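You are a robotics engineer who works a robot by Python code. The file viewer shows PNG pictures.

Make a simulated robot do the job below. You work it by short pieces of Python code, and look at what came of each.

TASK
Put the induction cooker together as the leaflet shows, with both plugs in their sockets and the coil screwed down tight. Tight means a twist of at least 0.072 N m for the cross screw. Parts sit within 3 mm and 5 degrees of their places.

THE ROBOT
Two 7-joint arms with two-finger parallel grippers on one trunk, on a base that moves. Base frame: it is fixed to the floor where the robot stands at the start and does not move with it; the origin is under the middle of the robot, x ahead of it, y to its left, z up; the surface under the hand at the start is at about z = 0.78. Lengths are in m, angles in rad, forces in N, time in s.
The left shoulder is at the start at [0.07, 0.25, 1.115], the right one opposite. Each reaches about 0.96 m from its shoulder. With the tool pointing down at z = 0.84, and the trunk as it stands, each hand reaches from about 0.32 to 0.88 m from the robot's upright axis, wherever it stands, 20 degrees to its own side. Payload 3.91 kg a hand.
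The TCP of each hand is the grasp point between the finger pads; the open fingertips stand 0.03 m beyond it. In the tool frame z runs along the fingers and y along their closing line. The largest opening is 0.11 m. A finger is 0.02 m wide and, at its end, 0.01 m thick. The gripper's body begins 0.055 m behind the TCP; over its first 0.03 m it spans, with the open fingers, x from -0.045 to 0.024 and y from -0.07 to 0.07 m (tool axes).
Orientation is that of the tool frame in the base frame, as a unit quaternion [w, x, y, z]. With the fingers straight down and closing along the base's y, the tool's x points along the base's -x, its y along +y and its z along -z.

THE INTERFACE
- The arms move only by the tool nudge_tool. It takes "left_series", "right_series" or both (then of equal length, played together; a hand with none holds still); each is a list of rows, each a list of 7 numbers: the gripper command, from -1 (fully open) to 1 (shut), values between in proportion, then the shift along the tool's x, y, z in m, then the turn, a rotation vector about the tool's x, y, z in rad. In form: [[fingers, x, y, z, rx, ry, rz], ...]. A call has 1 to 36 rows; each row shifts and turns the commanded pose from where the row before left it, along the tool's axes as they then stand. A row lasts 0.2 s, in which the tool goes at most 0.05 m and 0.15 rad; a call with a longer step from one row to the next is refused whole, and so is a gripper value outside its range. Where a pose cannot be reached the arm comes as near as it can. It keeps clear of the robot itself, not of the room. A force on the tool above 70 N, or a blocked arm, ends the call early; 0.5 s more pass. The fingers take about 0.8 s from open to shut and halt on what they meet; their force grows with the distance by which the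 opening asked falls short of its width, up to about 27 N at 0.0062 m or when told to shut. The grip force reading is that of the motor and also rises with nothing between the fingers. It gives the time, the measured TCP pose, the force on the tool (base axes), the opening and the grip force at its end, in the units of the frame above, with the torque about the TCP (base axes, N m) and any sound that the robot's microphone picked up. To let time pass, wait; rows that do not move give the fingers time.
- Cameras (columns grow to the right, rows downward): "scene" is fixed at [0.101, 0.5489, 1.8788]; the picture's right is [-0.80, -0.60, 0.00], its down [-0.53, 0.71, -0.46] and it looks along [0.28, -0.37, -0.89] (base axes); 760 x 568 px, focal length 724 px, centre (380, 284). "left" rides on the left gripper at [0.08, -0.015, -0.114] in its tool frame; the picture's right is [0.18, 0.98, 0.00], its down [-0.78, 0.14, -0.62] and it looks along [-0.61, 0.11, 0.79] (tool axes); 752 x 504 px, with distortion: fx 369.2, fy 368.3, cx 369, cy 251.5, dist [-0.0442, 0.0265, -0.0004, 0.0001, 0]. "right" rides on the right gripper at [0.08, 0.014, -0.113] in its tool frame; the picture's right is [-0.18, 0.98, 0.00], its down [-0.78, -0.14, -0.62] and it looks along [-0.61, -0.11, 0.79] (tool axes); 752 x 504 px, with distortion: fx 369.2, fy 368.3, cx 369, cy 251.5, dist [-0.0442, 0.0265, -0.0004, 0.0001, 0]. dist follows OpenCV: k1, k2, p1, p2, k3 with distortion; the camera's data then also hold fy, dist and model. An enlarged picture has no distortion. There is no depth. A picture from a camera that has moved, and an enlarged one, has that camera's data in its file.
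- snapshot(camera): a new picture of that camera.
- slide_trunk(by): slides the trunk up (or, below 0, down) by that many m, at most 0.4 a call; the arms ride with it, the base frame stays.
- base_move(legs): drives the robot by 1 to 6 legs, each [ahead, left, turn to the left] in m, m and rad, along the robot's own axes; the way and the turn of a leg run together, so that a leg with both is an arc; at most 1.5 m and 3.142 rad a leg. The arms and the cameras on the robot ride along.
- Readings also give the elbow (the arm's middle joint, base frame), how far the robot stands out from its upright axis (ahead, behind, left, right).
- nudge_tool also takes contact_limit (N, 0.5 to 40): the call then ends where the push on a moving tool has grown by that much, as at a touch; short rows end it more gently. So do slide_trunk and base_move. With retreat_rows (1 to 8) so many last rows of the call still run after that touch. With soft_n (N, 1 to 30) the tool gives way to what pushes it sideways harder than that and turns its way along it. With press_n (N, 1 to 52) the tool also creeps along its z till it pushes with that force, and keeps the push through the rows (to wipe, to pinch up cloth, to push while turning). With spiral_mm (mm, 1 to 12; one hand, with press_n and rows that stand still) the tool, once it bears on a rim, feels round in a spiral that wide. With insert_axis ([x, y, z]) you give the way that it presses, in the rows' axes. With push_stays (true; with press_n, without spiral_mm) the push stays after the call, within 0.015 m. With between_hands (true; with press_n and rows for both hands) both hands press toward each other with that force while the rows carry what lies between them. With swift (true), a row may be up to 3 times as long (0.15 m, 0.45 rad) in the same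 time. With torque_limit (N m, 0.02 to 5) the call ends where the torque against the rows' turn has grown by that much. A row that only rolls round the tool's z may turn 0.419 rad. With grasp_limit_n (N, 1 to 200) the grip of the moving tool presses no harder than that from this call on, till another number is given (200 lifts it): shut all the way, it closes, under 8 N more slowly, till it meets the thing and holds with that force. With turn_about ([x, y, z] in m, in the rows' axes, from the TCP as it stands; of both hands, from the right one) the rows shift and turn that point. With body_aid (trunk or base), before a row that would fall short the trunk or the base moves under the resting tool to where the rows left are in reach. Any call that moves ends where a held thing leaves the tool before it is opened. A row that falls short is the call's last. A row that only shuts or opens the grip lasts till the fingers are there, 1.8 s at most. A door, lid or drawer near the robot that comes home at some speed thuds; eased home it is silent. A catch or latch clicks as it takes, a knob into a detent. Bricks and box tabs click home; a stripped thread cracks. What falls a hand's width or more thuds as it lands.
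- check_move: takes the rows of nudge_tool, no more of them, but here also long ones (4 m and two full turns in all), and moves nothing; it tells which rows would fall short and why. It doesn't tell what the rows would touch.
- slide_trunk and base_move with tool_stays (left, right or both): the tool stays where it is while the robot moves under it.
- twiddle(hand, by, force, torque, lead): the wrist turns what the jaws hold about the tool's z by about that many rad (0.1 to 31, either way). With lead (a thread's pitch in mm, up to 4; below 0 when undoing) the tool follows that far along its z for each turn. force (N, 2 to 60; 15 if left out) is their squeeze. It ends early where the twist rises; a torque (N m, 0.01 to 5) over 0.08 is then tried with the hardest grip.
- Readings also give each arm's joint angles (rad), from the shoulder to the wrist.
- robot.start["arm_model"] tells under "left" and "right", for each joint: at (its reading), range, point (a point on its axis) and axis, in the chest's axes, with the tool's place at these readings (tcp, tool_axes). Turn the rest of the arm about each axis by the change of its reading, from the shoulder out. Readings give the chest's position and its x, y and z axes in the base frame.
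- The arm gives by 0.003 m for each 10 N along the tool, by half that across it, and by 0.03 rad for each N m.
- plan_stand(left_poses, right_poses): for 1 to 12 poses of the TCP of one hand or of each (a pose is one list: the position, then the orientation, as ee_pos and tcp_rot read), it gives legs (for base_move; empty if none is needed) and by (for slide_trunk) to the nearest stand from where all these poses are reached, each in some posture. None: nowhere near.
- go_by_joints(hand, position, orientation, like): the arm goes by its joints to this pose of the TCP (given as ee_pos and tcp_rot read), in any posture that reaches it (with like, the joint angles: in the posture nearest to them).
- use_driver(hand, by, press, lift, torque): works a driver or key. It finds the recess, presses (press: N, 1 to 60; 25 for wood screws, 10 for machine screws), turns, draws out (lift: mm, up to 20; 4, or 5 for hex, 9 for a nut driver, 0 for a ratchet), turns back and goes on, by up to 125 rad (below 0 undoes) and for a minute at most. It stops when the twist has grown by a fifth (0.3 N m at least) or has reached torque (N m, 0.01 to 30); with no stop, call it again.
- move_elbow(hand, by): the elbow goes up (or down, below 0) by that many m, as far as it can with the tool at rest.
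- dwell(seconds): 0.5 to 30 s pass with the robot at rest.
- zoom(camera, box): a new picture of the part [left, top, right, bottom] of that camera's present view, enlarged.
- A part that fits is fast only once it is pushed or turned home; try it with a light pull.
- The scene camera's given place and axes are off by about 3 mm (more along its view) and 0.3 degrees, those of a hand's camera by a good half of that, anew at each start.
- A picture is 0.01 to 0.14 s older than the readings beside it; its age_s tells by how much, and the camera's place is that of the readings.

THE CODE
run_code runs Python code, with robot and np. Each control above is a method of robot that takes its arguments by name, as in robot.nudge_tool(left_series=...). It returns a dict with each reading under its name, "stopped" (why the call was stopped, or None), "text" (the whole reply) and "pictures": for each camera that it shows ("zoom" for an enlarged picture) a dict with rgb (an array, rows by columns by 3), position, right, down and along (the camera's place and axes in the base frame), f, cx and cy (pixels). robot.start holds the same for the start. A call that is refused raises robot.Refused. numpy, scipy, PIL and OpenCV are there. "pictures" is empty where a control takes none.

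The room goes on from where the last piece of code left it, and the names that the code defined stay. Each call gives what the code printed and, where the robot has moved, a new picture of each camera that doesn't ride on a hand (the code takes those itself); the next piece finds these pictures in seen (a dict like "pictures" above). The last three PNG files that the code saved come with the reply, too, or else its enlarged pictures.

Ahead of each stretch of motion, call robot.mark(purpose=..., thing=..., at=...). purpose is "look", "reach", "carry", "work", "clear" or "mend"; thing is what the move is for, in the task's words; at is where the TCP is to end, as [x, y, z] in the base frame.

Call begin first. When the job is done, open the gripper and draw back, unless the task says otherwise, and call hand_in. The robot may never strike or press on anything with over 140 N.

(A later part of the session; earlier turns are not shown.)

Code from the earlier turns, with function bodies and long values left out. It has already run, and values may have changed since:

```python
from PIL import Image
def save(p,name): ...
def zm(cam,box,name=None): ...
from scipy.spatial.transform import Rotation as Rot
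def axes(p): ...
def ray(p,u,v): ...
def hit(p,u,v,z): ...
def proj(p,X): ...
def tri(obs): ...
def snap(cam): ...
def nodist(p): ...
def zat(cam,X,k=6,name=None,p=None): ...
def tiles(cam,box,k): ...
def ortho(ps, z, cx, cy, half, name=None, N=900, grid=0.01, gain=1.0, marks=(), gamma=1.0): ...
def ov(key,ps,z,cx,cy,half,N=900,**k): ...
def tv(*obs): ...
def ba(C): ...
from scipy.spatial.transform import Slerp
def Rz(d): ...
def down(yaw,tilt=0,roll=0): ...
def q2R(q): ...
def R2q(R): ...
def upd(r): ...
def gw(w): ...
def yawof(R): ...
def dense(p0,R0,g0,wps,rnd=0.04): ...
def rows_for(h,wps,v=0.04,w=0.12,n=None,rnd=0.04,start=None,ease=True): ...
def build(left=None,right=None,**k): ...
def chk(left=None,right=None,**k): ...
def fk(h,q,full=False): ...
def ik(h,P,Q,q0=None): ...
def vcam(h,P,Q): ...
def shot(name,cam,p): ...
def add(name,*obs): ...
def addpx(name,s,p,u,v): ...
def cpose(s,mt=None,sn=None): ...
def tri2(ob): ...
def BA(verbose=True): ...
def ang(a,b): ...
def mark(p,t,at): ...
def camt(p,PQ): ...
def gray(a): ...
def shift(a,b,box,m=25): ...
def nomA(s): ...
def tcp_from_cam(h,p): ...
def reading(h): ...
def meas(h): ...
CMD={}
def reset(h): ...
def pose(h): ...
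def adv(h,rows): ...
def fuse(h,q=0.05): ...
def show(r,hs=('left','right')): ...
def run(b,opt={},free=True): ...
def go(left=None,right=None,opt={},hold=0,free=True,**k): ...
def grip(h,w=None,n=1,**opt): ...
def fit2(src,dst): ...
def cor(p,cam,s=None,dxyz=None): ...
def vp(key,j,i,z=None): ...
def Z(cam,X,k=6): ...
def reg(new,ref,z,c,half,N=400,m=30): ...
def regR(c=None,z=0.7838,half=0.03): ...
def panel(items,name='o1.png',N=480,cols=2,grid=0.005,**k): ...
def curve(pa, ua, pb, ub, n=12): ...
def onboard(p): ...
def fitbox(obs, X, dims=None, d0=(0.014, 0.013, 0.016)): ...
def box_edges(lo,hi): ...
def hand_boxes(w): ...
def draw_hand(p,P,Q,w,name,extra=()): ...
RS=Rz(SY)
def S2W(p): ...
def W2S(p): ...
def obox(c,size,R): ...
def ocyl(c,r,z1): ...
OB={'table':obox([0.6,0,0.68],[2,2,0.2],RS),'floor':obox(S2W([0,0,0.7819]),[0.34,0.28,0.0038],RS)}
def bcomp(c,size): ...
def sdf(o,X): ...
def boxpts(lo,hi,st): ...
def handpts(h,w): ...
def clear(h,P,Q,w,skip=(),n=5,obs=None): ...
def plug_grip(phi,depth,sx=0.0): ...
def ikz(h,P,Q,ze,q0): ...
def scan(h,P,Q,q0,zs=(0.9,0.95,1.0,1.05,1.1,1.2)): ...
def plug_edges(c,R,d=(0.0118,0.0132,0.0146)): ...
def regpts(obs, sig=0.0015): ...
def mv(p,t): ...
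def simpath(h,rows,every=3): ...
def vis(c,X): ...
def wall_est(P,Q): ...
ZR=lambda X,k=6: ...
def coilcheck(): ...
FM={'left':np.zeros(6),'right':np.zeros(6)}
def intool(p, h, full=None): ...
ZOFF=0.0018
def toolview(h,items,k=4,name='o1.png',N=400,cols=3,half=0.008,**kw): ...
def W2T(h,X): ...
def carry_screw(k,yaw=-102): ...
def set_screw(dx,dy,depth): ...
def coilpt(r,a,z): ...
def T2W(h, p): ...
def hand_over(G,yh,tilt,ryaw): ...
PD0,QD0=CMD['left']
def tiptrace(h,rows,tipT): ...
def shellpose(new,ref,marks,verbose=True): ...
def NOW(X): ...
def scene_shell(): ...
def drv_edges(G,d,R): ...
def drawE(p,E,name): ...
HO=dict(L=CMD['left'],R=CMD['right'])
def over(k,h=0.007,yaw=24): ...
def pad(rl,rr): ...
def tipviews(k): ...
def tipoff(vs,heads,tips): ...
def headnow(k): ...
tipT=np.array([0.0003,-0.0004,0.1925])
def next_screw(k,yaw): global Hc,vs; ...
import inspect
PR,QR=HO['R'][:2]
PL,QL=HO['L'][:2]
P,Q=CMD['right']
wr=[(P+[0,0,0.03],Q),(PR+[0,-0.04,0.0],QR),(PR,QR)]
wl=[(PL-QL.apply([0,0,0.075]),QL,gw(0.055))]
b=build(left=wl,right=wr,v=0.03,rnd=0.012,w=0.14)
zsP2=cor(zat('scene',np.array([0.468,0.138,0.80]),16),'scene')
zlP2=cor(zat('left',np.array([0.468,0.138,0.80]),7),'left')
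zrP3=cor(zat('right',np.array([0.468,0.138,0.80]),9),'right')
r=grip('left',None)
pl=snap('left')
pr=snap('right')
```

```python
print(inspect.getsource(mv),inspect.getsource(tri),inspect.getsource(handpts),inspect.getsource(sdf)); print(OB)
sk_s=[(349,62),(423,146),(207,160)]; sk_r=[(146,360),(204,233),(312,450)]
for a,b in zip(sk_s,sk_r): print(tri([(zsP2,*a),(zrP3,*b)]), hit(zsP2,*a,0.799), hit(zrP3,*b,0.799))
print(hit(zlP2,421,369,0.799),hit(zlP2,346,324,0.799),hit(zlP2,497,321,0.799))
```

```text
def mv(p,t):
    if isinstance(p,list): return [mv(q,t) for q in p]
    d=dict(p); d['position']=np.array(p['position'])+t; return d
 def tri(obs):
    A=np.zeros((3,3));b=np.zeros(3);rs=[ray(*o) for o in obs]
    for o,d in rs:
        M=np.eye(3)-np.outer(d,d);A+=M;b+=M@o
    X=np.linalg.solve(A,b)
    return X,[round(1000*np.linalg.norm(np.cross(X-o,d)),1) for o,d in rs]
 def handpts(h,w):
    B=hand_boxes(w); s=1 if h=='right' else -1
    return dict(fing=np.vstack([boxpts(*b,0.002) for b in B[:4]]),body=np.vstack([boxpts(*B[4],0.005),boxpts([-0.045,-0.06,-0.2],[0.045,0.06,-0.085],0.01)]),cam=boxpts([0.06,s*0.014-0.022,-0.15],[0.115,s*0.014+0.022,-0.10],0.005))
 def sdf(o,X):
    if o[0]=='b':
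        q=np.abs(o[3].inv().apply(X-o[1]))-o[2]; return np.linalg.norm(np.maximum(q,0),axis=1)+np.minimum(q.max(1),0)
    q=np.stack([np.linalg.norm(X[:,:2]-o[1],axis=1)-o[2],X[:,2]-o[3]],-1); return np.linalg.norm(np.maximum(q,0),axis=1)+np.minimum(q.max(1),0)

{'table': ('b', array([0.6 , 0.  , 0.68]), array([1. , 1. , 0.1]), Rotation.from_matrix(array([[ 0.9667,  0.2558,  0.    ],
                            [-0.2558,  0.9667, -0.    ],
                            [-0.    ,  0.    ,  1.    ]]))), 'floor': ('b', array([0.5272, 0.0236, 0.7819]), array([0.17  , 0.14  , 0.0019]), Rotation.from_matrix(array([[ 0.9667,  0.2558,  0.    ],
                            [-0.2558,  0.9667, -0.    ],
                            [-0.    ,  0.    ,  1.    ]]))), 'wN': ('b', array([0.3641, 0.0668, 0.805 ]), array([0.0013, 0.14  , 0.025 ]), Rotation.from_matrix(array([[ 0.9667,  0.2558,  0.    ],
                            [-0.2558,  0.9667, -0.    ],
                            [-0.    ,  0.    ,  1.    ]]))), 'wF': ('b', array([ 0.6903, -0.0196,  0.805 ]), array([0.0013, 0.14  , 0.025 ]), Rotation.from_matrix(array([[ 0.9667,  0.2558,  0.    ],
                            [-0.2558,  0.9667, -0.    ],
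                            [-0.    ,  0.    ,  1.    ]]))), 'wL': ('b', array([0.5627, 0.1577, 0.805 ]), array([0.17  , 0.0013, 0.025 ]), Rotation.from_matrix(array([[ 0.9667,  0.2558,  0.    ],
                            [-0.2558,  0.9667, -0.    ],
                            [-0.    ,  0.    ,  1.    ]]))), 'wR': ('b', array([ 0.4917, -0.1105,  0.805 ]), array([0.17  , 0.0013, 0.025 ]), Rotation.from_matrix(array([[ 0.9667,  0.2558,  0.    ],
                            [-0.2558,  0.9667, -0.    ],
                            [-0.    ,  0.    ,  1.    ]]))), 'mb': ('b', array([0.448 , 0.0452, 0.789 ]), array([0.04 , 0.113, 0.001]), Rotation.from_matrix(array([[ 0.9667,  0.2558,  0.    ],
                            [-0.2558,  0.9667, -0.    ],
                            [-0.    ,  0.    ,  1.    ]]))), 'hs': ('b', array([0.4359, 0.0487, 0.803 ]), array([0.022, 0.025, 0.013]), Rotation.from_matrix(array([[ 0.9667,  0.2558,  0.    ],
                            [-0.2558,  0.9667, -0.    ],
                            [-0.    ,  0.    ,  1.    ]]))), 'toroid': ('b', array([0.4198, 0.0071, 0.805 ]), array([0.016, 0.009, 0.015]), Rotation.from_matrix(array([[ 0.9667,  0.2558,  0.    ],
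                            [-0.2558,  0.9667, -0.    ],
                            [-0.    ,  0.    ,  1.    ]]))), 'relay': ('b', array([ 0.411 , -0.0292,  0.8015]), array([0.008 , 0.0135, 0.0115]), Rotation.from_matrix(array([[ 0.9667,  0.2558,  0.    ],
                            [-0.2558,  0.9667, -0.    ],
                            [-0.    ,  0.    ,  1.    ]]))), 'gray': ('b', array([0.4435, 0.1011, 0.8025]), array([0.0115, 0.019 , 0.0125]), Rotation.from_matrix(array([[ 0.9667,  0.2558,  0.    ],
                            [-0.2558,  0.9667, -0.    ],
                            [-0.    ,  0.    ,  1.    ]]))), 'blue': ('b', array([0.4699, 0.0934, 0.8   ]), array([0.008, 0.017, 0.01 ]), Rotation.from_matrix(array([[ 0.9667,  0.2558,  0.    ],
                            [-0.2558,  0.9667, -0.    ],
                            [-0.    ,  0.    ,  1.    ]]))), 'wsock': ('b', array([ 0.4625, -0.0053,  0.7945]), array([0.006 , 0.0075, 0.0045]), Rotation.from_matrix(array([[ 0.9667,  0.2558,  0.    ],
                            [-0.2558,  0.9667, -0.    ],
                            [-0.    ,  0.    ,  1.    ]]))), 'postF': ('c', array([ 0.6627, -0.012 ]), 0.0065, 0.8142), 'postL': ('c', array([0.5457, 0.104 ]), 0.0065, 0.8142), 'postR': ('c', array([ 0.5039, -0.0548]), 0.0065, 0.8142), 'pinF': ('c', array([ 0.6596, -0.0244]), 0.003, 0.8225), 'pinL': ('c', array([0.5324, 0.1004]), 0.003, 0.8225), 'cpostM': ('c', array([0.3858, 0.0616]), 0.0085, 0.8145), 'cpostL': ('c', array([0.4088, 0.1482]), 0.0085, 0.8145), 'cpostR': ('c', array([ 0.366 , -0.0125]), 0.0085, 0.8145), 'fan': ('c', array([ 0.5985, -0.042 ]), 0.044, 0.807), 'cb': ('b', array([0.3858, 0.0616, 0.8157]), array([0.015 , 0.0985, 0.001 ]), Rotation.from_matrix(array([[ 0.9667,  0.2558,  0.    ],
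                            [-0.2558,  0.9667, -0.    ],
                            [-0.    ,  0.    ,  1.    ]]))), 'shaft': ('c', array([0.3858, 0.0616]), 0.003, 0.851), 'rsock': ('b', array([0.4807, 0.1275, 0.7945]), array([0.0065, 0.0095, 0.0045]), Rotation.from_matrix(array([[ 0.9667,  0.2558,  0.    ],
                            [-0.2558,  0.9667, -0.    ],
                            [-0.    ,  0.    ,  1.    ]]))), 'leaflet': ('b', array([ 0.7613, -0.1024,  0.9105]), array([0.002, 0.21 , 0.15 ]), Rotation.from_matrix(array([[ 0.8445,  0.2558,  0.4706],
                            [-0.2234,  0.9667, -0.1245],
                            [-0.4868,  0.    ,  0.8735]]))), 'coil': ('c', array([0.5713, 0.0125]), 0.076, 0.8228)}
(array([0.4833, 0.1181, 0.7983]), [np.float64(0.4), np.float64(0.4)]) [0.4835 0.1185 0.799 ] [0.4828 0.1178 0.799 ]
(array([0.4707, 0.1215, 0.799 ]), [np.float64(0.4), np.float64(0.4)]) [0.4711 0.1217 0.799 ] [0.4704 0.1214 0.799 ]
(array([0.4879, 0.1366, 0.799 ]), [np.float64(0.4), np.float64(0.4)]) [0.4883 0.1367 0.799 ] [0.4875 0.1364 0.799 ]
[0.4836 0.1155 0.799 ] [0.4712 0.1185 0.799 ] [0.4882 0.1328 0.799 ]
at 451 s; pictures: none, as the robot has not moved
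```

```python
SKc=[hit(zsP2,*a,0.799) for a in sk_s]
zr_=mv(zrP3,np.mean([SKc[i]-hit(zrP3,*sk_r[i],0.799) for i in range(3)],0))
zl_=mv(zlP2,np.mean([SKc[i]-hit(zlP2,*q,0.799) for i,q in enumerate([(421,369),(346,324),(497,321)])],0))
RSKn=(SKc[1]+SKc[2])/2; print('socket',RSKn, np.degrees(np.arctan2(*(SKc[2]-SKc[0])[1::-1]))-90)
obsP=[(zsP2,(1,-1,1),195,203),(zsP2,(-1,-1,1),252,221),(zsP2,(-1,1,1),221,389),(zsP2,(1,1,1),164,362),(zsP2,(-1,-1,-1),366,237),(zsP2,(-1,1,-1),331,403),
(zr_,(-1,-1,-1),377,225),(zr_,(-1,1,-1),502,189),(zr_,(-1,1,1),582,305),(zr_,(-1,-1,1),457,348),(zr_,(1,1,1),541,383),(zr_,(1,-1,1),415,429),(zr_,(1,-1,-1),334,312),
(zl_,(-1,-1,1),410,346),(zl_,(-1,-1,-1),341,301),(zl_,(1,-1,1),479,331)]
cP,RP=fitbox(obsP,np.array([0.47,0.14,0.80]))
# tongue corners
for a,b in [((401,267),(346,183)),((378,376),(434,158))]:
    X,e=tri([(zsP2,*a),(zr_,*b)]); print(RP.inv().apply(X-cP),e,X)
```

```text
socket [0.4797 0.1292 0.799 ] -14.652182384035541
rms 0.3047242612840363 c [0.4717 0.1479 0.8032] dims [0.0113 0.0172 0.0145]
lead [ 0.781  -0.082  -0.6192] across [-0.3315  0.7857 -0.5222] up [0.5294 0.6131 0.5864]
[-0.0032 -0.0061 -0.0141] [np.float64(0.1), np.float64(0.1)] [0.4637 0.1347 0.8   ]
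[-0.003   0.0056 -0.014 ] [np.float64(0.0), np.float64(0.0)] [0.46   0.144  0.7939]
at 451 s; pictures: none, as the robot has not moved
```

```python
XP=np.array([0.485,0.12,0.80])
zsQ=cor(zat('scene',XP,9),'scene'); 
off=np.array(zr_['position'])-np.array(zrP3['position'])
print(off)
Image.fromarray(zsQ['rgb']).save('o1.png')
zrQ=cor(zat('right',XP,4.5),'right'); Image.fromarray(zrQ['rgb']).save('o2.png')
for n,a,b in [('blue NL',(543,51),(130,137)),('grey',(567,121),None)]:
    if b: X,e=tri([(zsP2,*a),(zr_,*b)]); print(n,X,e,RS.inv().apply(X-RSKn))
X=hit(zr_,62,297,X[2]); print(X,RS.inv().apply(X-RSKn))
print(tri([(zsP2,543,51),(zl_,252,431)]),tri([(zsP2,567,121),(zl_,198,408)]),tri([(zsP2,695,260),(zl_,58,330)]))
```

```text
[ 0.0007  0.0004 -0.    ]
blue NL [0.463  0.1113 0.8139] [np.float64(0.2), np.float64(0.2)] [-0.0116 -0.0216  0.0149]
[0.4778 0.1075 0.8139] [ 0.0037 -0.0215  0.0149]
(array([0.4632, 0.1112, 0.8138]), [np.float64(0.3), np.float64(0.3)]) (array([0.4545, 0.1179, 0.8179]), [np.float64(0.0), np.float64(0.0)]) (array([0.4342, 0.1227, 0.8176]), [np.float64(0.0), np.float64(0.0)])
at 451 s; pictures: o1.png, o2.png
```

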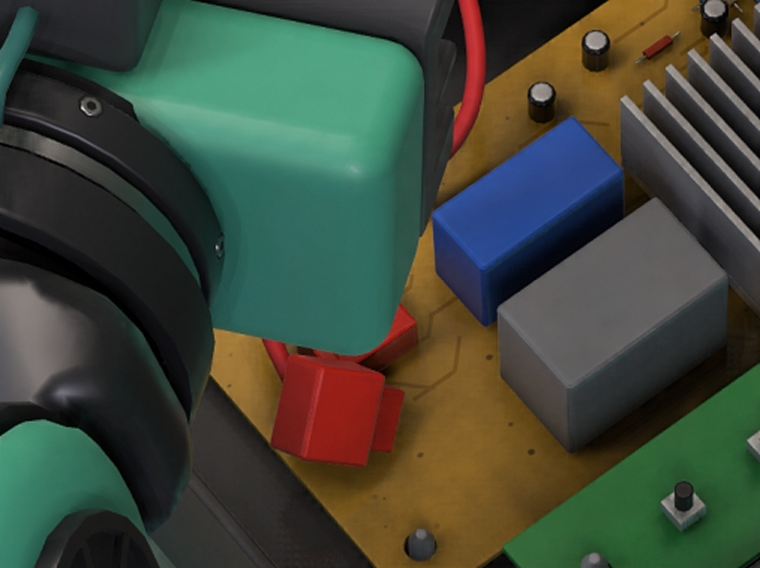

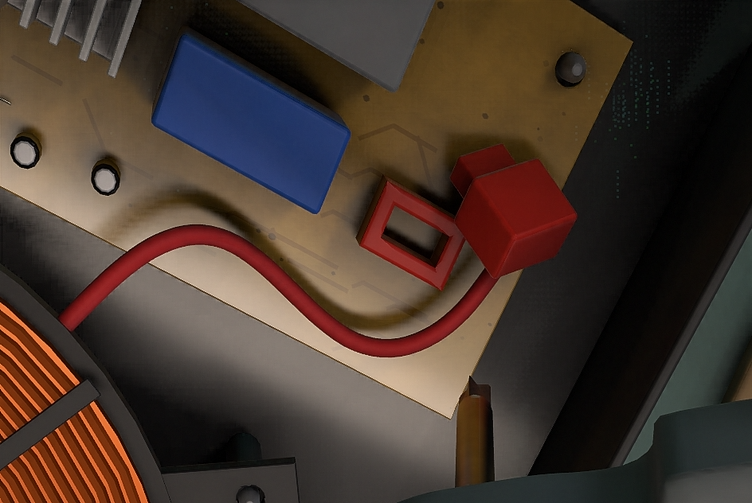

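```python
zrQ_=mv(zrQ,off)
def pdist(q,poly):
    poly=np.array(poly,float); best=1e9
    for a,b in zip(poly[:-1],poly[1:]):
        t=np.clip((q-a)@(b-a)/((b-a)@(b-a)),0,1); best=min(best,np.linalg.norm(q-a-t*(b-a)))
    return best
ps=[(186,238),(165,190),(150,130),(147,75),(160,25),(185,0)]; plf=[(483,297),(520,325),(548,365),(556,398),(535,418),(480,432),(420,455),(372,500)]
LEAD=[]
for u,v in [(492,272),(470,303),(440,333),(390,348),(340,332),(300,295),(260,255)]:
    zs=np.arange(0.79,0.82,0.0002)
    e1=[pdist(np.array(proj(zsP2,hit(zrQ_,u,v,z))).ravel()[:2],ps) for z in zs]; e2=[pdist(np.array(proj(zl_,hit(zrQ_,u,v,z))).ravel()[:2],plf) for z in zs]
    z=zs[np.argmin(e2)]; X=hit(zrQ_,u,v,z); LEAD.append(X); print(X,zs[np.argmin(e1)].round(4),round(min(e1)),round(min(e2)),RP.inv().apply(X-cP))
```

```text
[0.484  0.1447 0.8028] 0.7996 0 0 [ 0.0101 -0.0064  0.0043]
[0.4906 0.1415 0.8028] 0.8026 0 0 [ 0.0155 -0.0111  0.0059]
[0.4961 0.1353 0.8104] 0.8102 0 0 [ 0.0156 -0.0218  0.0095]
[0.5029 0.1272 0.8006] 0.7994 10 11 [ 0.0276 -0.0253  0.0023]
[0.5026 0.1167 0.7972] 0.79 23 0 [ 0.0304 -0.0316 -0.0063]
[0.4973 0.1073 0.7972] 0.79 124 0 [ 0.027  -0.0372 -0.0148]
[0.4912 0.098  0.7992] 0.79 226 0 [ 0.0218 -0.0436 -0.0226]
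at 451 s; pictures: none, as the robot has not moved
```

```python
sh=RSKn-np.array([0.4807,0.1275,0.799]); sh[2]=0
OB2={k:((o[0],o[1]+sh,)+o[2:] if o[0]=='b' else (o[0],o[1]+sh[:2])+o[2:]) for k,o in OB.items()}
S_=lambda x,y,z: RSKn*[1,1,0]+RS.apply([x,y,z])
OB2['blue']=('b',S_(-0.004,-0.0375,0.802),np.array([0.0078,0.016,0.012]),RS)
OB2['gray']=('b',S_(-0.032,-0.0354,0.804),np.array([0.0108,0.018,0.014]),RS)
pn=hit(zsP2,430,522,0.796); print('pin',pn); OB2['pin']=('c',pn[:2],0.003,0.797)
OB2['tabL']=('c',np.array([0.5451,0.1059]),0.016,0.8225)
OB2.pop('leaflet'); 
LEAD=np.array([cP+RP.apply([0.006,0,0.0025])]+[hit(zrQ_,u,v,z) for (u,v),z in zip([(492,272),(470,303),(440,333),(390,348),(340,332),(300,295),(260,255)],[0.798,0.797,0.796,0.796,0.796,0.797,0.799])])
LD=np.vstack([np.linspace(a,b,6) for a,b in zip(LEAD[:-1],LEAD[1:])])
def leadgap(P,Q,w,L=None):
    X=Q.inv().apply((LD if L is None else L)-P); best=1
    for lo,hi in hand_boxes(w)[:4]:
        lo,hi=np.array(lo),np.array(hi); q=np.abs(X-(lo+hi)/2)-(hi-lo)/2; best=min(best,(np.linalg.norm(np.maximum(q,0),axis=1)+np.minimum(q.max(1),0)).min())
    return round((best-0.0018)*1000,1)
cT=RSKn+[0,0,0.0075]; RT=RS
def gripA(psi,tip,sx,flip=False):
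    f=np.radians(psi); a=np.array([np.sin(f),0,-np.cos(f)]); x=np.array([np.cos(f),0,np.sin(f)])*(-1 if flip else 1)
    return (tip-0.03)*a+sx*np.array([np.cos(f),0,np.sin(f)]), Rot.from_matrix(np.array([x,np.cross(a,x),a]).T)
def gripB(phi,depth,sx):
    f=np.radians(phi); a=np.array([0,np.sin(f),-np.cos(f)]); x=np.array([0,np.cos(f),np.sin(f)]); apex=np.array([0,-0.0088,0.0074])
    return apex+(depth-0.03)*a+sx*x, Rot.from_matrix(np.array([x,np.cross(a,x),a]).T)
for psi in(30,40,50,55,60,70):
  for flip in (False,True):
    p,q=gripA(psi,0.002,0.0,flip)
    print('A',psi,flip,'pick',clear('right',cP+RP.apply(p),RP*q,0.023,obs=OB2,n=2),'place',clear('right',cT+RT.apply(p),RT*q,0.022,obs=OB2,n=2))
for phi in(25,35,45,55,60):
  for sx in (0,0.003):
    p,q=gripB(phi,0.007,sx)
    print('B',phi,sx,'pick',clear('right',cP+RP.apply(p),RP*q,0.017,obs=OB2,n=2),leadgap(cP+RP.apply(p),RP*q,0.017),'place',clear('right',cT+RT.apply(p),RT*q,0.018,obs=OB2,n=2))
```

```text
pin [0.4446 0.1549 0.796 ]
A 30 False pick [(-1.2, 'fing', 'wL'), (2.3, 'fing', 'mb')] place [(0.5, 'fing', 'blue'), (1.7, 'fing', 'gray')]
A 30 True pick [(-1.2, 'fing', 'wL'), (2.3, 'fing', 'mb')] place [(0.5, 'fing', 'blue'), (1.7, 'fing', 'gray')]
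A 40 False pick [(-1.2, 'fing', 'wL'), (1.0, 'fing', 'mb')] place [(-1.3, 'fing', 'gray'), (0.5, 'fing', 'blue')]
A 40 True pick [(-1.2, 'fing', 'wL'), (1.0, 'fing', 'mb')] place [(-1.3, 'fing', 'gray'), (0.5, 'fing', 'blue')]
A 50 False pick [(-1.2, 'fing', 'wL'), (-0.3, 'fing', 'mb')] place [(-4.2, 'fing', 'gray'), (-0.8, 'body', 'wL')]
A 50 True pick [(-1.2, 'fing', 'wL'), (-0.3, 'fing', 'mb')] place [(-4.2, 'fing', 'gray'), (0.5, 'fing', 'blue')]
A 55 False pick [(-1.2, 'fing', 'wL'), (-1.0, 'fing', 'mb')] place [(-5.7, 'fing', 'gray'), (-1.2, 'body', 'wN')]
A 55 True pick [(-1.2, 'fing', 'wL'), (-1.0, 'fing', 'mb')] place [(-5.7, 'fing', 'gray'), (0.5, 'fing', 'blue')]
A 60 False pick [(-1.2, 'fing', 'wL'), (-0.7, 'fing', 'mb')] place [(-7.1, 'fing', 'gray'), (-0.9, 'body', 'wN')]
A 60 True pick [(-1.2, 'fing', 'wL'), (-0.7, 'fing', 'mb')] place [(-9.1, 'cam', 'table'), (-7.1, 'fing', 'gray')]
A 70 False pick [(-0.9, 'fing', 'mb'), (-0.8, 'fing', 'wL')] place [(-10.6, 'fing', 'gray'), (-1.1, 'body', 'wN')]
A 70 True pick [(-0.9, 'fing', 'mb'), (-0.8, 'fing', 'wL')] place [(-37.8, 'cam', 'table'), (-10.6, 'fing', 'gray')]
B 25 0 pick [(-0.4, 'fing', 'rsock'), (0.8, 'body', 'wL')] -3.1 place [(1.5, 'fing', 'blue'), (2.2, 'fing', 'gray')]
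B 25 0.003 pick [(-0.7, 'body', 'wL'), (-0.4, 'fing', 'wL')] -3.1 place [(2.2, 'fing', 'gray'), (4.5, 'fing', 'blue')]
B 35 0 pick [(-1.0, 'fing', 'rsock'), (-0.3, 'body', 'wL')] -3.1 place [(0.5, 'fing', 'blue'), (1.9, 'fing', 'gray')]
B 35 0.003 pick [(-0.4, 'fing', 'rsock'), (0.7, 'body', 'wL')] -3.1 place [(2.2, 'fing', 'gray'), (3.3, 'body', 'shaft')]
B 45 0 pick [(-2.2, 'fing', 'rsock'), (1.0, 'body', 'wL')] -3.1 place [(-1.3, 'fing', 'gray'), (-0.5, 'fing', 'blue')]
B 45 0.003 pick [(0.2, 'fing', 'rsock'), (0.9, 'body', 'wL')] -3.1 place [(0.8, 'fing', 'gray'), (2.0, 'fing', 'blue')]
B 55 0 pick [(-2.6, 'body', 'coil'), (-1.4, 'fing', 'rsock')] -3.2 place [(-4.5, 'fing', 'gray'), (-1.8, 'fing', 'blue')]
B 55 0.003 pick [(-2.0, 'body', 'coil'), (1.3, 'fing', 'rsock')] -3.2 place [(-2.0, 'fing', 'gray'), (0.7, 'fing', 'blue')]
B 60 0 pick [(-7.0, 'body', 'coil'), (-1.1, 'fing', 'rsock')] -3.3 place [(-8.9, 'body', 'coil'), (-4.8, 'fing', 'gray')]
B 60 0.003 pick [(-6.3, 'body', 'coil'), (1.6, 'fing', 'rsock')] -3.3 place [(-6.3, 'body', 'coil'), (-3.5, 'fing', 'gray')]
at 451 s; pictures: none, as the robot has not moved
```

```python
print(FM.keys())
OB3=dict(OB2); o=OB2['wL']; OB3['wL']=('b',o[1]+RS.apply([0,0.01,0]),o[2]+[0,0.01,0],o[3])
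def pickB(phi,depth,sx,mis):
    p,q=gripB(phi,depth,sx); P=cP+RP.apply(p); Q=RP*q
    piv=P+Q.apply([0,0,0.03-depth/2]); best=None
    for s in(1,-1):
        Q2=Q*Rot.from_euler('x',s*mis,degrees=True); P2=piv-Q2.apply([0,0,0.03-depth/2])
        if best is None or Q2.apply([0,0,1])[2]<best[1].apply([0,0,1])[2]: best=(P2,Q2)
    return best
for phi,sx,mis in[(40,0.003,3),(42,0.003,4),(42,0.003,6),(45,0.003,5),(42,0.002,6)]:
    P,Q=pickB(phi,0.0065,sx,mis); p,q=gripB(phi,0.0065,sx)
    print(phi,sx,mis,clear('right',P,Q,0.017,obs=OB3,n=3),leadgap(P,Q,0.017),leadgap(P,Q,0.012),'place',clear('right',cT+RT.apply(p),RT*q,0.018,obs=OB3,n=3))
PG,QG=pickB(42,0.0065,0.003,5); print(PG,yawof(QG),QG.as_matrix())
q1,e=ik('right',PG,QG,[1.6,0.1,-1.3,1.6,-1.5,1.7,0.]); print(np.round(q1,2),e,fk('right',q1,True)[2][3])
p,q=gripB(42,0.0065,0.003); q2,e=ik('right',cT+RT.apply(p),RT*q,q1); print(np.round(q2,2),e,fk('right',q2,True)[2][3])
```

```text
dict_keys(['left', 'right'])
40 0.003 3 [(0.2, 'fing', 'rsock'), (5.2, 'body', 'wL'), (6.0, 'fing', 'mb')] -2.3 -1.6 place [(1.9, 'body', 'shaft'), (2.2, 'fing', 'gray'), (2.7, 'fing', 'blue')]
42 0.003 4 [(0.3, 'fing', 'rsock'), (6.4, 'fing', 'mb'), (7.8, 'body', 'wL')] -2.0 -1.3 place [(2.0, 'body', 'shaft'), (2.1, 'fing', 'gray'), (2.4, 'fing', 'blue')]
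42 0.003 6 [(0.5, 'fing', 'rsock'), (6.9, 'fing', 'mb'), (11.4, 'body', 'wL')] -2.0 -0.8 place [(2.0, 'body', 'shaft'), (2.1, 'fing', 'gray'), (2.4, 'fing', 'blue')]
45 0.003 5 [(0.5, 'fing', 'rsock'), (6.4, 'fing', 'mb'), (10.4, 'body', 'wL')] -2.0 -1.1 place [(1.2, 'fing', 'gray'), (2.0, 'body', 'shaft'), (2.1, 'fing', 'blue')]
42 0.002 6 [(-0.3, 'fing', 'rsock'), (6.9, 'fing', 'mb'), (11.4, 'body', 'wL')] -2.0 -0.8 place [(1.4, 'fing', 'blue'), (1.4, 'fing', 'gray'), (2.2, 'body', 'shaft')]
[0.4914 0.1471 0.8319] -96.19081537316534 [[ 0.1078  0.8316 -0.5448]
 [ 0.9942 -0.0878  0.0627]
 [ 0.0043 -0.5484 -0.8362]]
[ 1.24 -0.06 -1.42  1.18 -1.37  1.73 -0.2 ] 0.00036970236327417134 [ 0.4469 -0.2046  0.9883]
[ 0.88  0.34 -1.22  1.96 -2.23  1.14  0.11] 0.0008432077997838927 [ 0.3696 -0.3652  0.8762]
at 451 s; pictures: none, as the robot has not moved
```

```python
PPl,QPl=cT+RT.apply(p),RT*q
print('pick'); scan('right',PG,QG,q1,zs=(1.0,1.05,1.1,1.15,1.2)); print('place'); scan('right',PPl,QPl,q2,zs=(0.92,0.96,1.0,1.05,1.1))
P,Q=CMD['right']; Pb=P-Q.apply([0,0,0.07])
Ppre=PG-QG.apply([0,0,0.03])
wr=[(Pb,Q),(np.array([0.53,0.09,1.07]),Slerp([0,1],Rot.concatenate([Q,QG]))(0.6)),(PG-QG.apply([0,0,0.11]),QG),(Ppre,QG),(PG,QG)]
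simpath('right',rows_for('right',wr,v=0.03,w=0.12))
simpath('right',rows_for('right',wr+[(PG+[0,0,0.03],QG),(PPl+[0,0,0.03],QPl),(PPl,QPl)],v=0.03,w=0.12,rnd=0.005))
```

```text
pick
   [ 1.27 -0.06 -1.47  1.18 -1.32  1.69 -0.21] 0.0 elbow [ 0.451 -0.206  1.   ] wall 0.368
   [ 1.41 -0.06 -1.68  1.18 -1.11  1.55 -0.26] 0.0 elbow [ 0.462 -0.206  1.05 ] wall 0.371
   [ 1.55 -0.09 -1.89  1.18 -0.89  1.42 -0.34] 0.0 elbow [ 0.466 -0.195  1.1  ] wall 0.383
   [ 1.69 -0.15 -2.12  1.18 -0.64  1.31 -0.46] 0.0 elbow [ 0.461 -0.171  1.15 ] wall 0.404
   [ 1.83 -0.27 -2.38  1.18 -0.3   1.22 -0.65] 0.0 elbow [ 0.442 -0.13   1.2  ] wall 0.439
place
   [ 1.02  0.38 -1.37  1.96 -2.19  1.02  0.21] 0.0 elbow [ 0.395 -0.379  0.92 ] wall 0.186
   [ 1.14  0.39 -1.5   1.96 -2.17  0.92  0.29] 0.0 elbow [ 0.414 -0.384  0.96 ] wall 0.186
   [ 1.26  0.39 -1.63  1.96 -2.15  0.82  0.38] 0.0 elbow [ 0.429 -0.385  1.   ] wall 0.189
   [ 1.41  0.37 -1.79  1.96 -2.15  0.7   0.5 ] 0.0 elbow [ 0.444 -0.378  1.05 ] wall 0.200
   [ 1.55  0.34 -1.94  1.96 -2.17  0.58  0.64] 0.0 elbow [ 0.453 -0.364  1.1  ] wall 0.216
elbow z min/end 1.039 1.039 wall min/end 0.311 0.369 ikerr 0.00 [ 1.38 -0.06 -1.64  1.18 -1.16  1.58 -0.25]
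elbow z min/end 0.995 0.995 wall min/end 0.189 0.189 ikerr 0.00 [ 1.25  0.39 -1.61  1.96 -2.15  0.83  0.37]
at 451 s; pictures: none, as the robot has not moved
```

```python
mark('clear','screwdriver',Pb)
r=grip('right',0.044)
r=go(right=[(Pb,Q,gw(0.044))],v=0.03)
pl=snap('left'); Image.fromarray(pl['rgb']).save('o1.png')
Pl,Ql=CMD['left']; sl=Slerp([0,1],Rot.concatenate([Ql,QD0]))
wl=[(Pl-Ql.apply([0,0,0.04])+[0,0,0.005],Ql),(np.array([0.60,0.40,0.99]),sl(0.45)),(PD0+[0,0,0.07],QD0),(PD0+[0,0,0.008],QD0)]
Pr,Qr=CMD['right']; sr=Slerp([0,1],Rot.concatenate([Qr,QG]))
wr=[(np.array([0.53,0.085,1.10]),sr(0.6),gw(0.03)),(PG-QG.apply([0,0,0.11]),QG,gw(0.017)),(PG-QG.apply([0,0,0.022]),QG,gw(0.017))]
c=chk(left=wl,right=wr,v=0.035,w=0.12); b=build(left=wl,right=wr,v=0.035,w=0.12)
simpath('right',b['right_series']); simpath('left',b['left_series'])
TL=tiptrace('left',b['left_series'],np.array([0.1422,-0.0007,0.032])); TL0=tiptrace('left',b['left_series'],np.zeros(3)); TR=tiptrace('right',b['right_series'],np.array([0.1,0.014,-0.12])); TR0=tiptrace('right',b['right_series'],np.zeros(3))
print(np.round(np.c_[TL,TL0,TR0,TR],3))
```

```text
t 452.3 stopped: None
right read [0.5037 0.109  1.0498] cmd [0.5037 0.1096 1.0496] yaw 24.20/23.90 z [-0.0613  0.1337 -0.9891] F [0.2, -0.4, -0.5] T [-0.02, -0.01, -0.03] w 0.0437 g 0.0 elb [0.4687, -0.2712, 1.135]
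right joints allow a turn about the tool's z of: [5.934, -0.873]|left_mean force: [-0.34, -0.18, -0.04]|right_mean force: [0.17, 0.64, -0.33]
t 453.6 stopped: None
right read [0.5089 0.1002 1.1183] cmd [0.5083 0.1002 1.1189] yaw 24.20/24.00 z [-0.0617  0.1357 -0.9888] F [-0.1, -1.0, 0.1] T [-0.02, -0.03, 0.01] w 0.0437 g 0.0 elb [0.4652, -0.2728, 1.1902]
right joints allow a turn about the tool's z of: [5.934, -0.873]
rows 23
every row is in reach
elbow z min/end 1.069 1.069 wall min/end 0.308 0.374 ikerr 0.00 [ 1.46 -0.07 -1.7   1.15 -1.06  1.56 -0.29]
elbow z min/end 1.000 1.026 wall min/end 1.054 1.054 ikerr 0.00 [ 1.22  0.83 -1.12  0.84  1.27 -1.55 -0.29]
[[0.488 0.145 0.863 0.489 0.147 1.008 0.509 0.1   1.118 0.419 0.061 1.241]
 [0.483 0.167 0.869 0.483 0.169 1.014 0.511 0.099 1.117 0.42  0.071 1.242]
 [0.483 0.199 0.869 0.49  0.195 1.015 0.513 0.097 1.115 0.424 0.084 1.244]
 [0.488 0.231 0.867 0.503 0.221 1.012 0.514 0.096 1.113 0.429 0.097 1.245]
 [0.493 0.262 0.866 0.517 0.246 1.009 0.516 0.095 1.112 0.435 0.11  1.245]
 [0.499 0.292 0.865 0.53  0.271 1.006 0.518 0.093 1.11  0.443 0.122 1.245]
 [0.504 0.323 0.865 0.544 0.297 1.003 0.52  0.092 1.108 0.453 0.133 1.244]
 [0.509 0.353 0.866 0.558 0.322 1.    0.522 0.091 1.106 0.463 0.144 1.241]
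 [0.515 0.382 0.867 0.571 0.347 0.996 0.524 0.09  1.104 0.475 0.154 1.238]
 [0.52  0.411 0.868 0.585 0.372 0.993 0.525 0.09  1.1   0.488 0.163 1.234]
 [0.526 0.438 0.868 0.599 0.397 0.987 0.527 0.09  1.097 0.501 0.172 1.228]
 [0.529 0.461 0.867 0.611 0.417 0.978 0.528 0.09  1.093 0.515 0.179 1.221]
 [0.532 0.482 0.864 0.623 0.436 0.967 0.533 0.093 1.075 0.533 0.188 1.2  ]
 [0.535 0.502 0.861 0.636 0.455 0.955 0.536 0.1   1.053 0.55  0.198 1.174]
 [0.539 0.521 0.859 0.648 0.474 0.943 0.539 0.107 1.029 0.567 0.208 1.146]
 [0.544 0.54  0.857 0.66  0.493 0.932 0.541 0.115 1.005 0.583 0.216 1.118]
 [0.549 0.557 0.856 0.672 0.512 0.92  0.544 0.122 0.982 0.6   0.222 1.089]
 [0.555 0.573 0.855 0.684 0.531 0.908 0.547 0.129 0.958 0.616 0.227 1.06 ]
 [0.561 0.587 0.853 0.695 0.548 0.896 0.547 0.136 0.935 0.629 0.229 1.031]
 [0.565 0.596 0.848 0.703 0.561 0.88  0.539 0.141 0.908 0.627 0.231 1.001]
 [0.569 0.602 0.82  0.707 0.567 0.852 0.522 0.144 0.879 0.61  0.234 0.972]
 [0.569 0.602 0.801 0.707 0.567 0.833 0.51  0.145 0.86  0.597 0.236 0.953]
 [0.569 0.602 0.791 0.707 0.567 0.823 0.503 0.146 0.85  0.591 0.236 0.943]]
at 454 s; pictures: scene, o1.png
```

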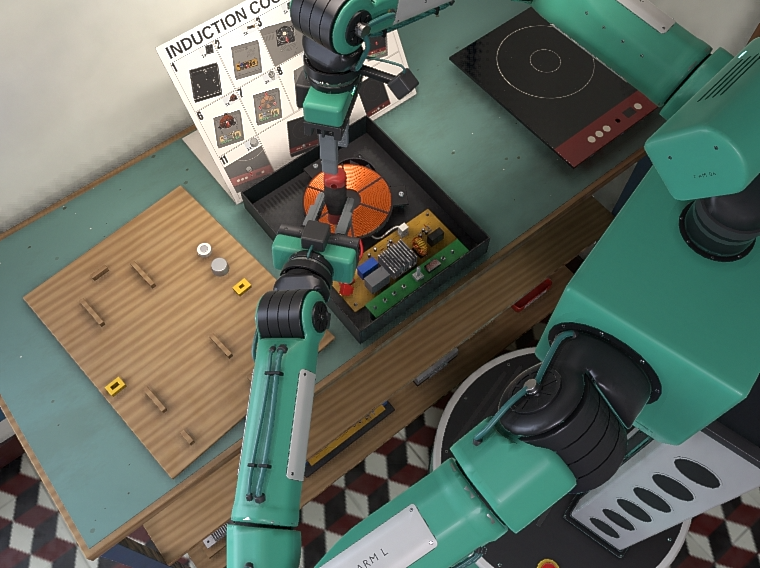

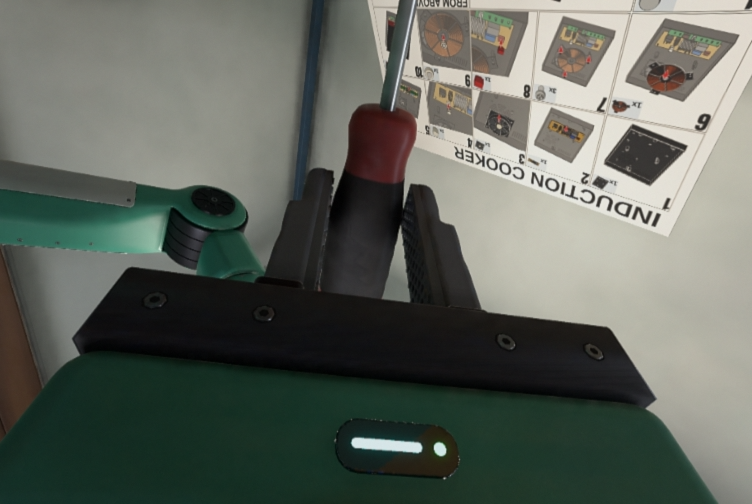

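```python
mark('carry','screwdriver',PD0)
r=go(left=wl,right=wr,v=0.035,w=0.12)
pl=snap('left'); Image.fromarray(pl['rgb']).save('o1.png')
pr=snap('right'); Image.fromarray(pr['rgb']).save('o2.png')
```

```text
t 459.4 stopped: None
left read [0.7075 0.5662 0.8248] cmd [0.7076 0.5667 0.8241] yaw -14.48/-14.52 z [-0.0022 -0.0017 -1.    ] F [0.1, -0.9, -0.8] T [0.01, -0.02, -0.03] w 0.0315 g 26.9 elb [0.3311, 0.542, 1.0255]
right read [0.5038 0.1439 0.8511] cmd [0.504  0.1448 0.8505] yaw -96.05/-96.14 z [-0.544   0.0598 -0.8369] F [-0.4, -0.7, -0.2] T [0.01, 0.0, -0.01] w 0.0177 g 0.0 elb [0.468, -0.2023, 1.1072]
left joints allow a turn about the tool's z of: [2.618, -3.316]|right joints allow a turn about the tool's z of: [3.665, -2.793]
at 459 s; pictures: scene, o1.png, o2.png
```

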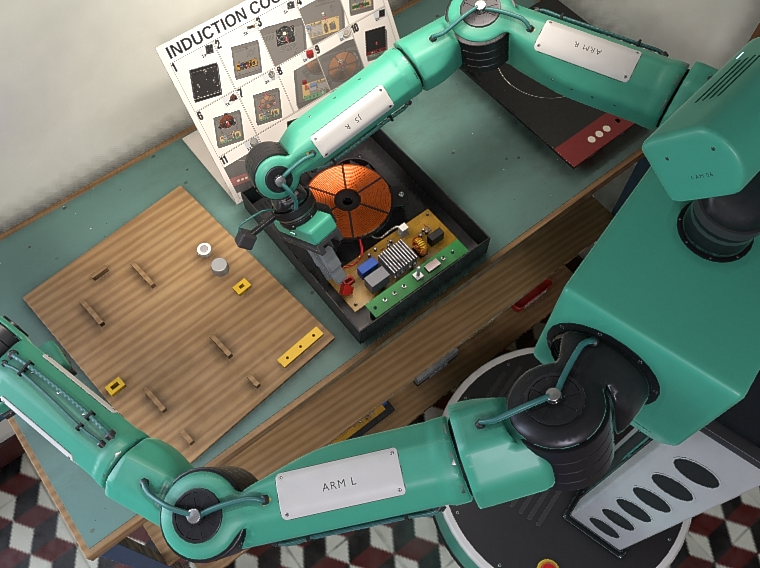

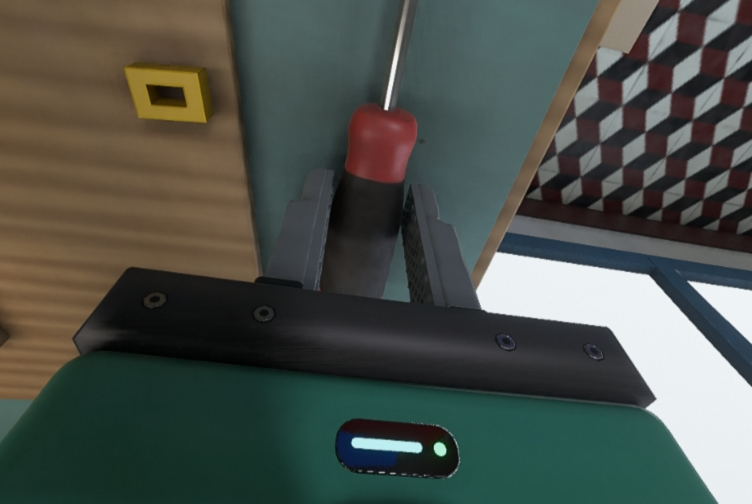

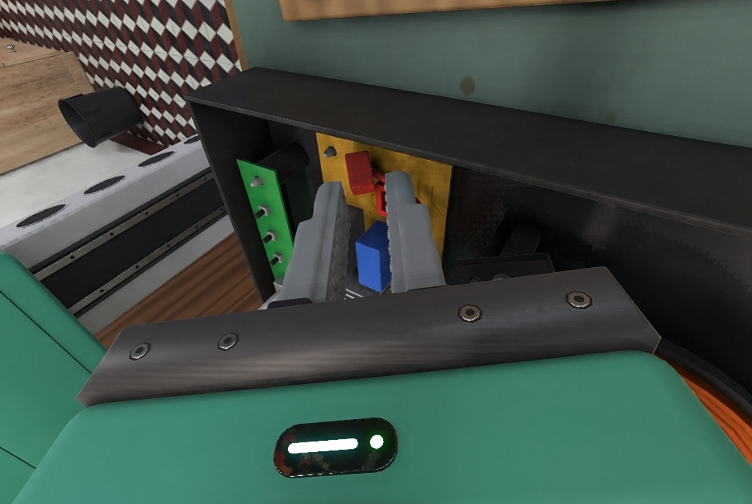

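```python
mark('carry','screwdriver',PD0)
r=go(left=[(PD0-[0,0,0.003],QD0)],v=0.003,opt={'contact_limit':3})
print(r['left_force'])
full=snap('right'); zR4=zat('right',cP,8,None,full); zS4=cor(zat('scene',cP+[0.008,0,0.008],14),'scene')
Image.fromarray(zR4['rgb']).save('o1.png'); Image.fromarray(zS4['rgb']).save('o2.png')
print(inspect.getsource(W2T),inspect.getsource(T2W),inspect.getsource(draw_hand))
```

```text
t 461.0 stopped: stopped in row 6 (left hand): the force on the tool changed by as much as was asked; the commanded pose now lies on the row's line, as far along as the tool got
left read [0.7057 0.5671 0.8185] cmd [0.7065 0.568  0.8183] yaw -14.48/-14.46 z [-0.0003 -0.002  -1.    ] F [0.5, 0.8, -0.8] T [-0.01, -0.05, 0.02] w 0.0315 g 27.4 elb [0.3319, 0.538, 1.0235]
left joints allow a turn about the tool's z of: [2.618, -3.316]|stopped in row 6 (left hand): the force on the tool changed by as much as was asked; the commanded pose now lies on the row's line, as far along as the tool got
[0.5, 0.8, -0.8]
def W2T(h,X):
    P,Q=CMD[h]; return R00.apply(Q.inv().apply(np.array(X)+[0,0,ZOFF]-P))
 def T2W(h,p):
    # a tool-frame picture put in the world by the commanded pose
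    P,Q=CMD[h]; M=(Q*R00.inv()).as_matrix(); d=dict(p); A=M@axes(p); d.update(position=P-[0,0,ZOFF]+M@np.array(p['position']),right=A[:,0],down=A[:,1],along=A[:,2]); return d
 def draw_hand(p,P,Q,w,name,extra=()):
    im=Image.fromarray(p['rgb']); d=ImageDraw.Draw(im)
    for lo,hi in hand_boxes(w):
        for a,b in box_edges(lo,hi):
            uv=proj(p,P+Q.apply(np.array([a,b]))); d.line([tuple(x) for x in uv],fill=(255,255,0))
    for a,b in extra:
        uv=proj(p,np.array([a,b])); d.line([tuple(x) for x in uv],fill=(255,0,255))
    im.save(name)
at 461 s; pictures: scene, o1.png, o2.png
```

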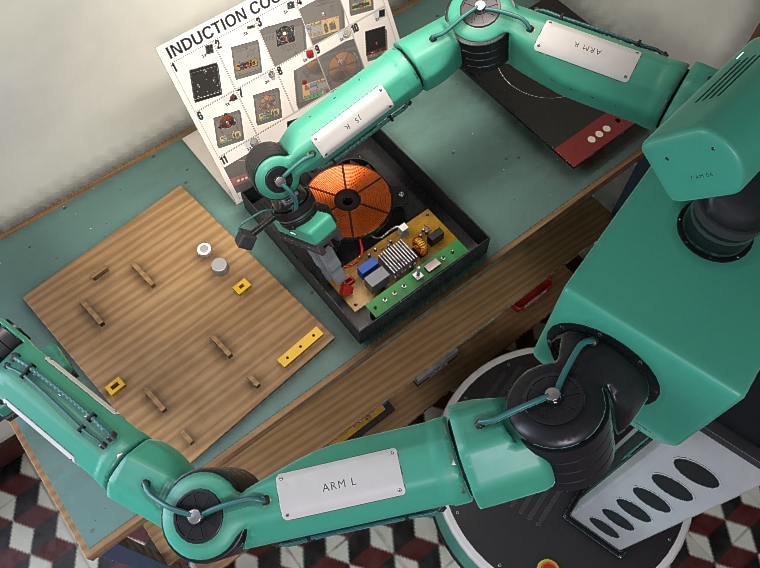

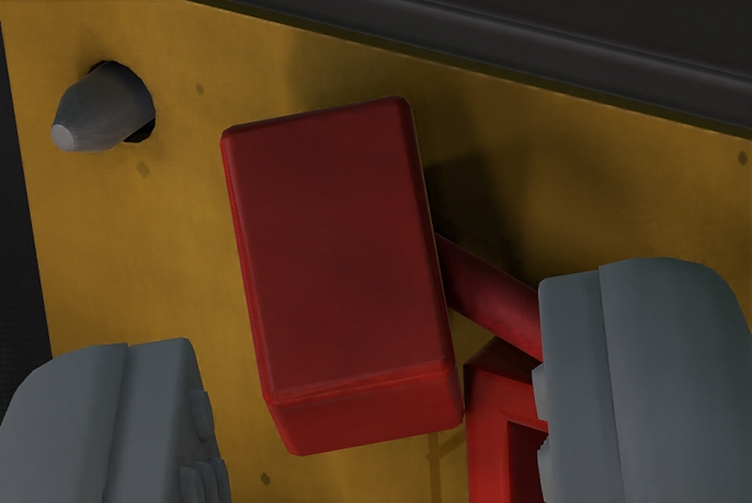

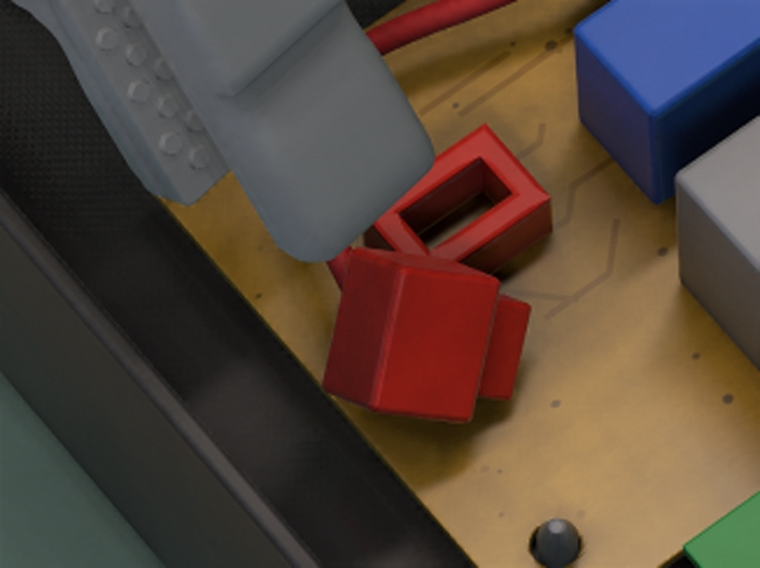

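```python
Pl,Ql=CMD['left']; mark('clear','screwdriver',Pl+[0,0,0.08])
r=grip('left',0.05)
zW=T2W('right',intool(zR4,'right'))
dP=np.array([0.0115,0.0174,0.0146])
ob=[((-1,1,1),219,130),((1,1,1),408,94),((1,-1,1),456,367),((-1,-1,1),265,398),((-1,-1,-1),292,458),((1,-1,-1),465,427)]
Pr,Qr=CMD['right']
for s,u,v in ob:
    X=cP+RP.apply(np.array(s)*dP/2); o,d=ray(zW,u,v); e=o+((X-o)@d)*d-X; print(s,np.round(Qr.inv().apply(e)*1000,2))
draw_hand(zS4,Pr-[0,0,ZOFF],Qr,0.0177,'o1.png',plug_edges(cP,RP,dP))
draw_hand(zW,Pr-[0,0,ZOFF],Qr,0.0177,'o2.png',plug_edges(cP,RP,dP))
print('cmd rel',Qr.inv().apply(PG+[0,0,ZOFF]-Pr))
pl=snap('left'); Image.fromarray(pl['rgb']).save('o3.png')
```

```text
t 461.7 stopped: None
left read [0.7058 0.5669 0.8182] cmd [0.7065 0.568  0.8183] yaw -14.59/-14.46 z [ 0.002  -0.0003 -1.    ] F [0.1, 0.2, -0.3] T [0.0, -0.04, -0.01] w 0.0497 g 0.0 elb [0.3341, 0.5375, 1.0232]
left joints allow a turn about the tool's z of: [2.618, -3.316]|left_mean force: [0.16, -0.07, -0.04]|right_mean force: [0.17, 0.32, 0.17]
(-1, 1, 1) [-0.37 -1.17 -0.32]
(1, 1, 1) [-0.57 -0.99 -0.31]
(1, -1, 1) [-0.29 -1.36 -0.26]
(-1, -1, 1) [ 0.16 -1.51 -0.14]
(-1, -1, -1) [-0.21 -1.33 -0.31]
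(1, -1, -1) [-0.48 -1.37 -0.37]
cmd rel [ 0.0009 -0.0015  0.021 ]
at 462 s; pictures: scene, o1.png, o2.png, o3.png
```

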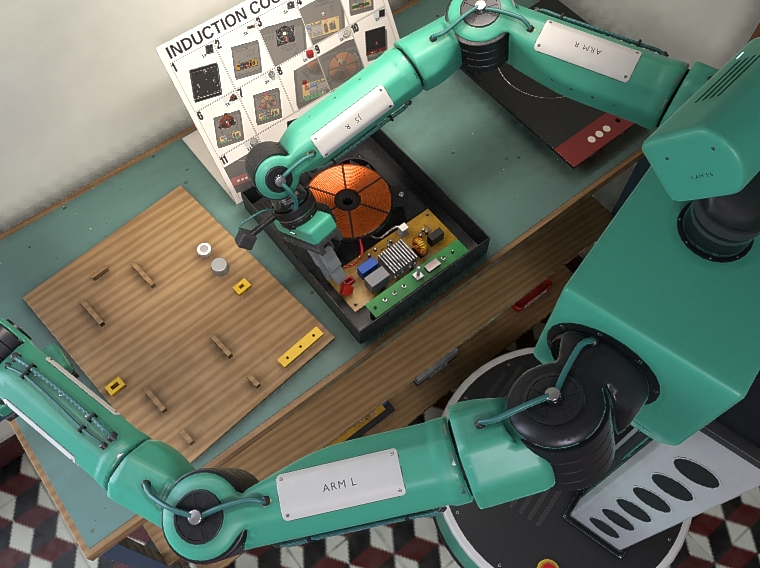

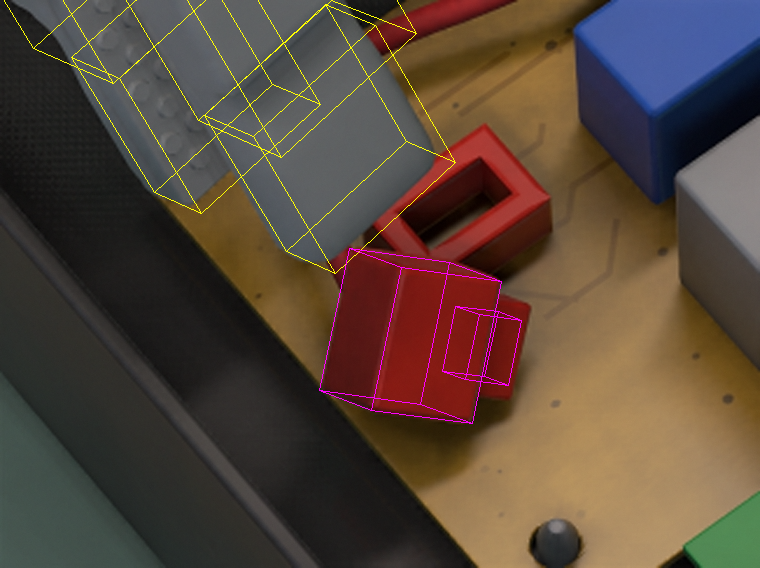

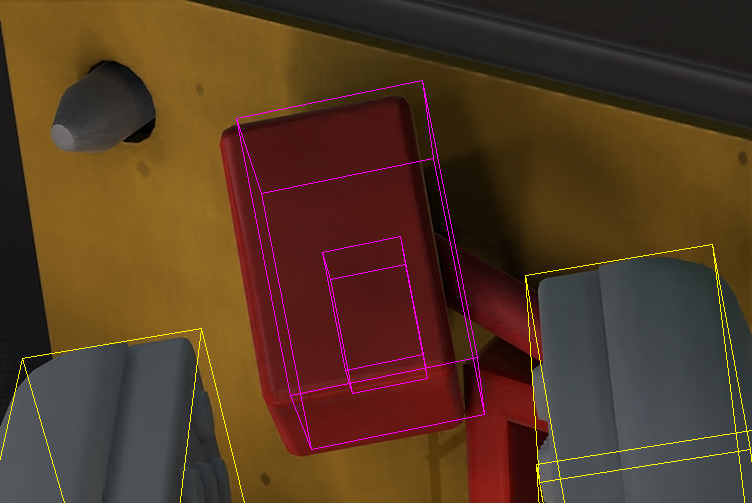

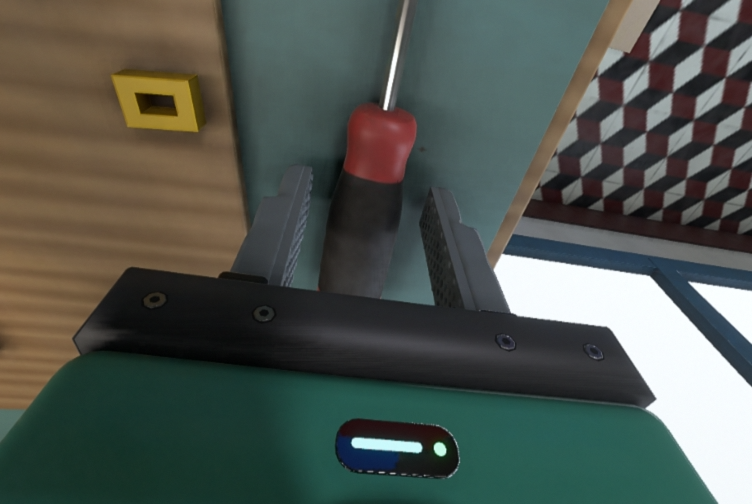

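```python
PG2=PG+[0,0,ZOFF]+Qr.apply([-0.0010,-0.0012,0.0004])
print(Qr.inv().apply(PG2-Pr))
Pl,Ql=CMD['left']; PLw=np.array([0.70,0.37,0.93]); QLw=down(-15)
wl=[(Pl+[0,0,0.06],Ql,gw(0.05)),(PLw,QLw,gw(0.042))]
d=Qr.inv().apply(PG2-Pr)
wr=[(Pr+Qr.apply([d[0],d[1],0.006]),Qr,gw(0.0177)),(PG2,Qr,gw(0.0177))]
mark('reach','red plug',PG2)
r=go(left=wl,right=wr,v=0.03,rnd=0.03,n=12)
full=snap('right'); zR5=zat('right',cP,7,None,full); zS5=cor(zat('scene',cP+[0.004,0,0.004],14),'scene')
Image.fromarray(zR5['rgb']).save('o1.png'); Image.fromarray(zS5['rgb']).save('o2.png'); Image.fromarray(snap('left')['rgb']).save('o3.png')
```

```text
[-0.0001 -0.0027  0.0214]
t 464.7 stopped: None
left read [0.6963 0.3683 0.9282] cmd [0.6987 0.3694 0.9289] yaw -14.93/-14.92 z [ 0.0047  0.0054 -1.    ] F [0.2, -0.3, -0.4] T [0.01, -0.01, 0.03] w 0.0426 g 0.2 elb [0.3595, 0.5137, 1.0409]
right read [0.4899 0.1471 0.8332] cmd [0.4901 0.1464 0.8338] yaw -96.05/-96.12 z [-0.544   0.0598 -0.8369] F [-0.6, 1.6, 0.6] T [-0.02, 0.0, -0.01] w 0.0177 g 0.1 elb [0.4663, -0.1997, 1.1001]
left joints allow a turn about the tool's z of: [3.142, -2.793]|right joints allow a turn about the tool's z of: [3.665, -2.793]
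at 465 s; pictures: scene, o1.png, o2.png, o3.png
```

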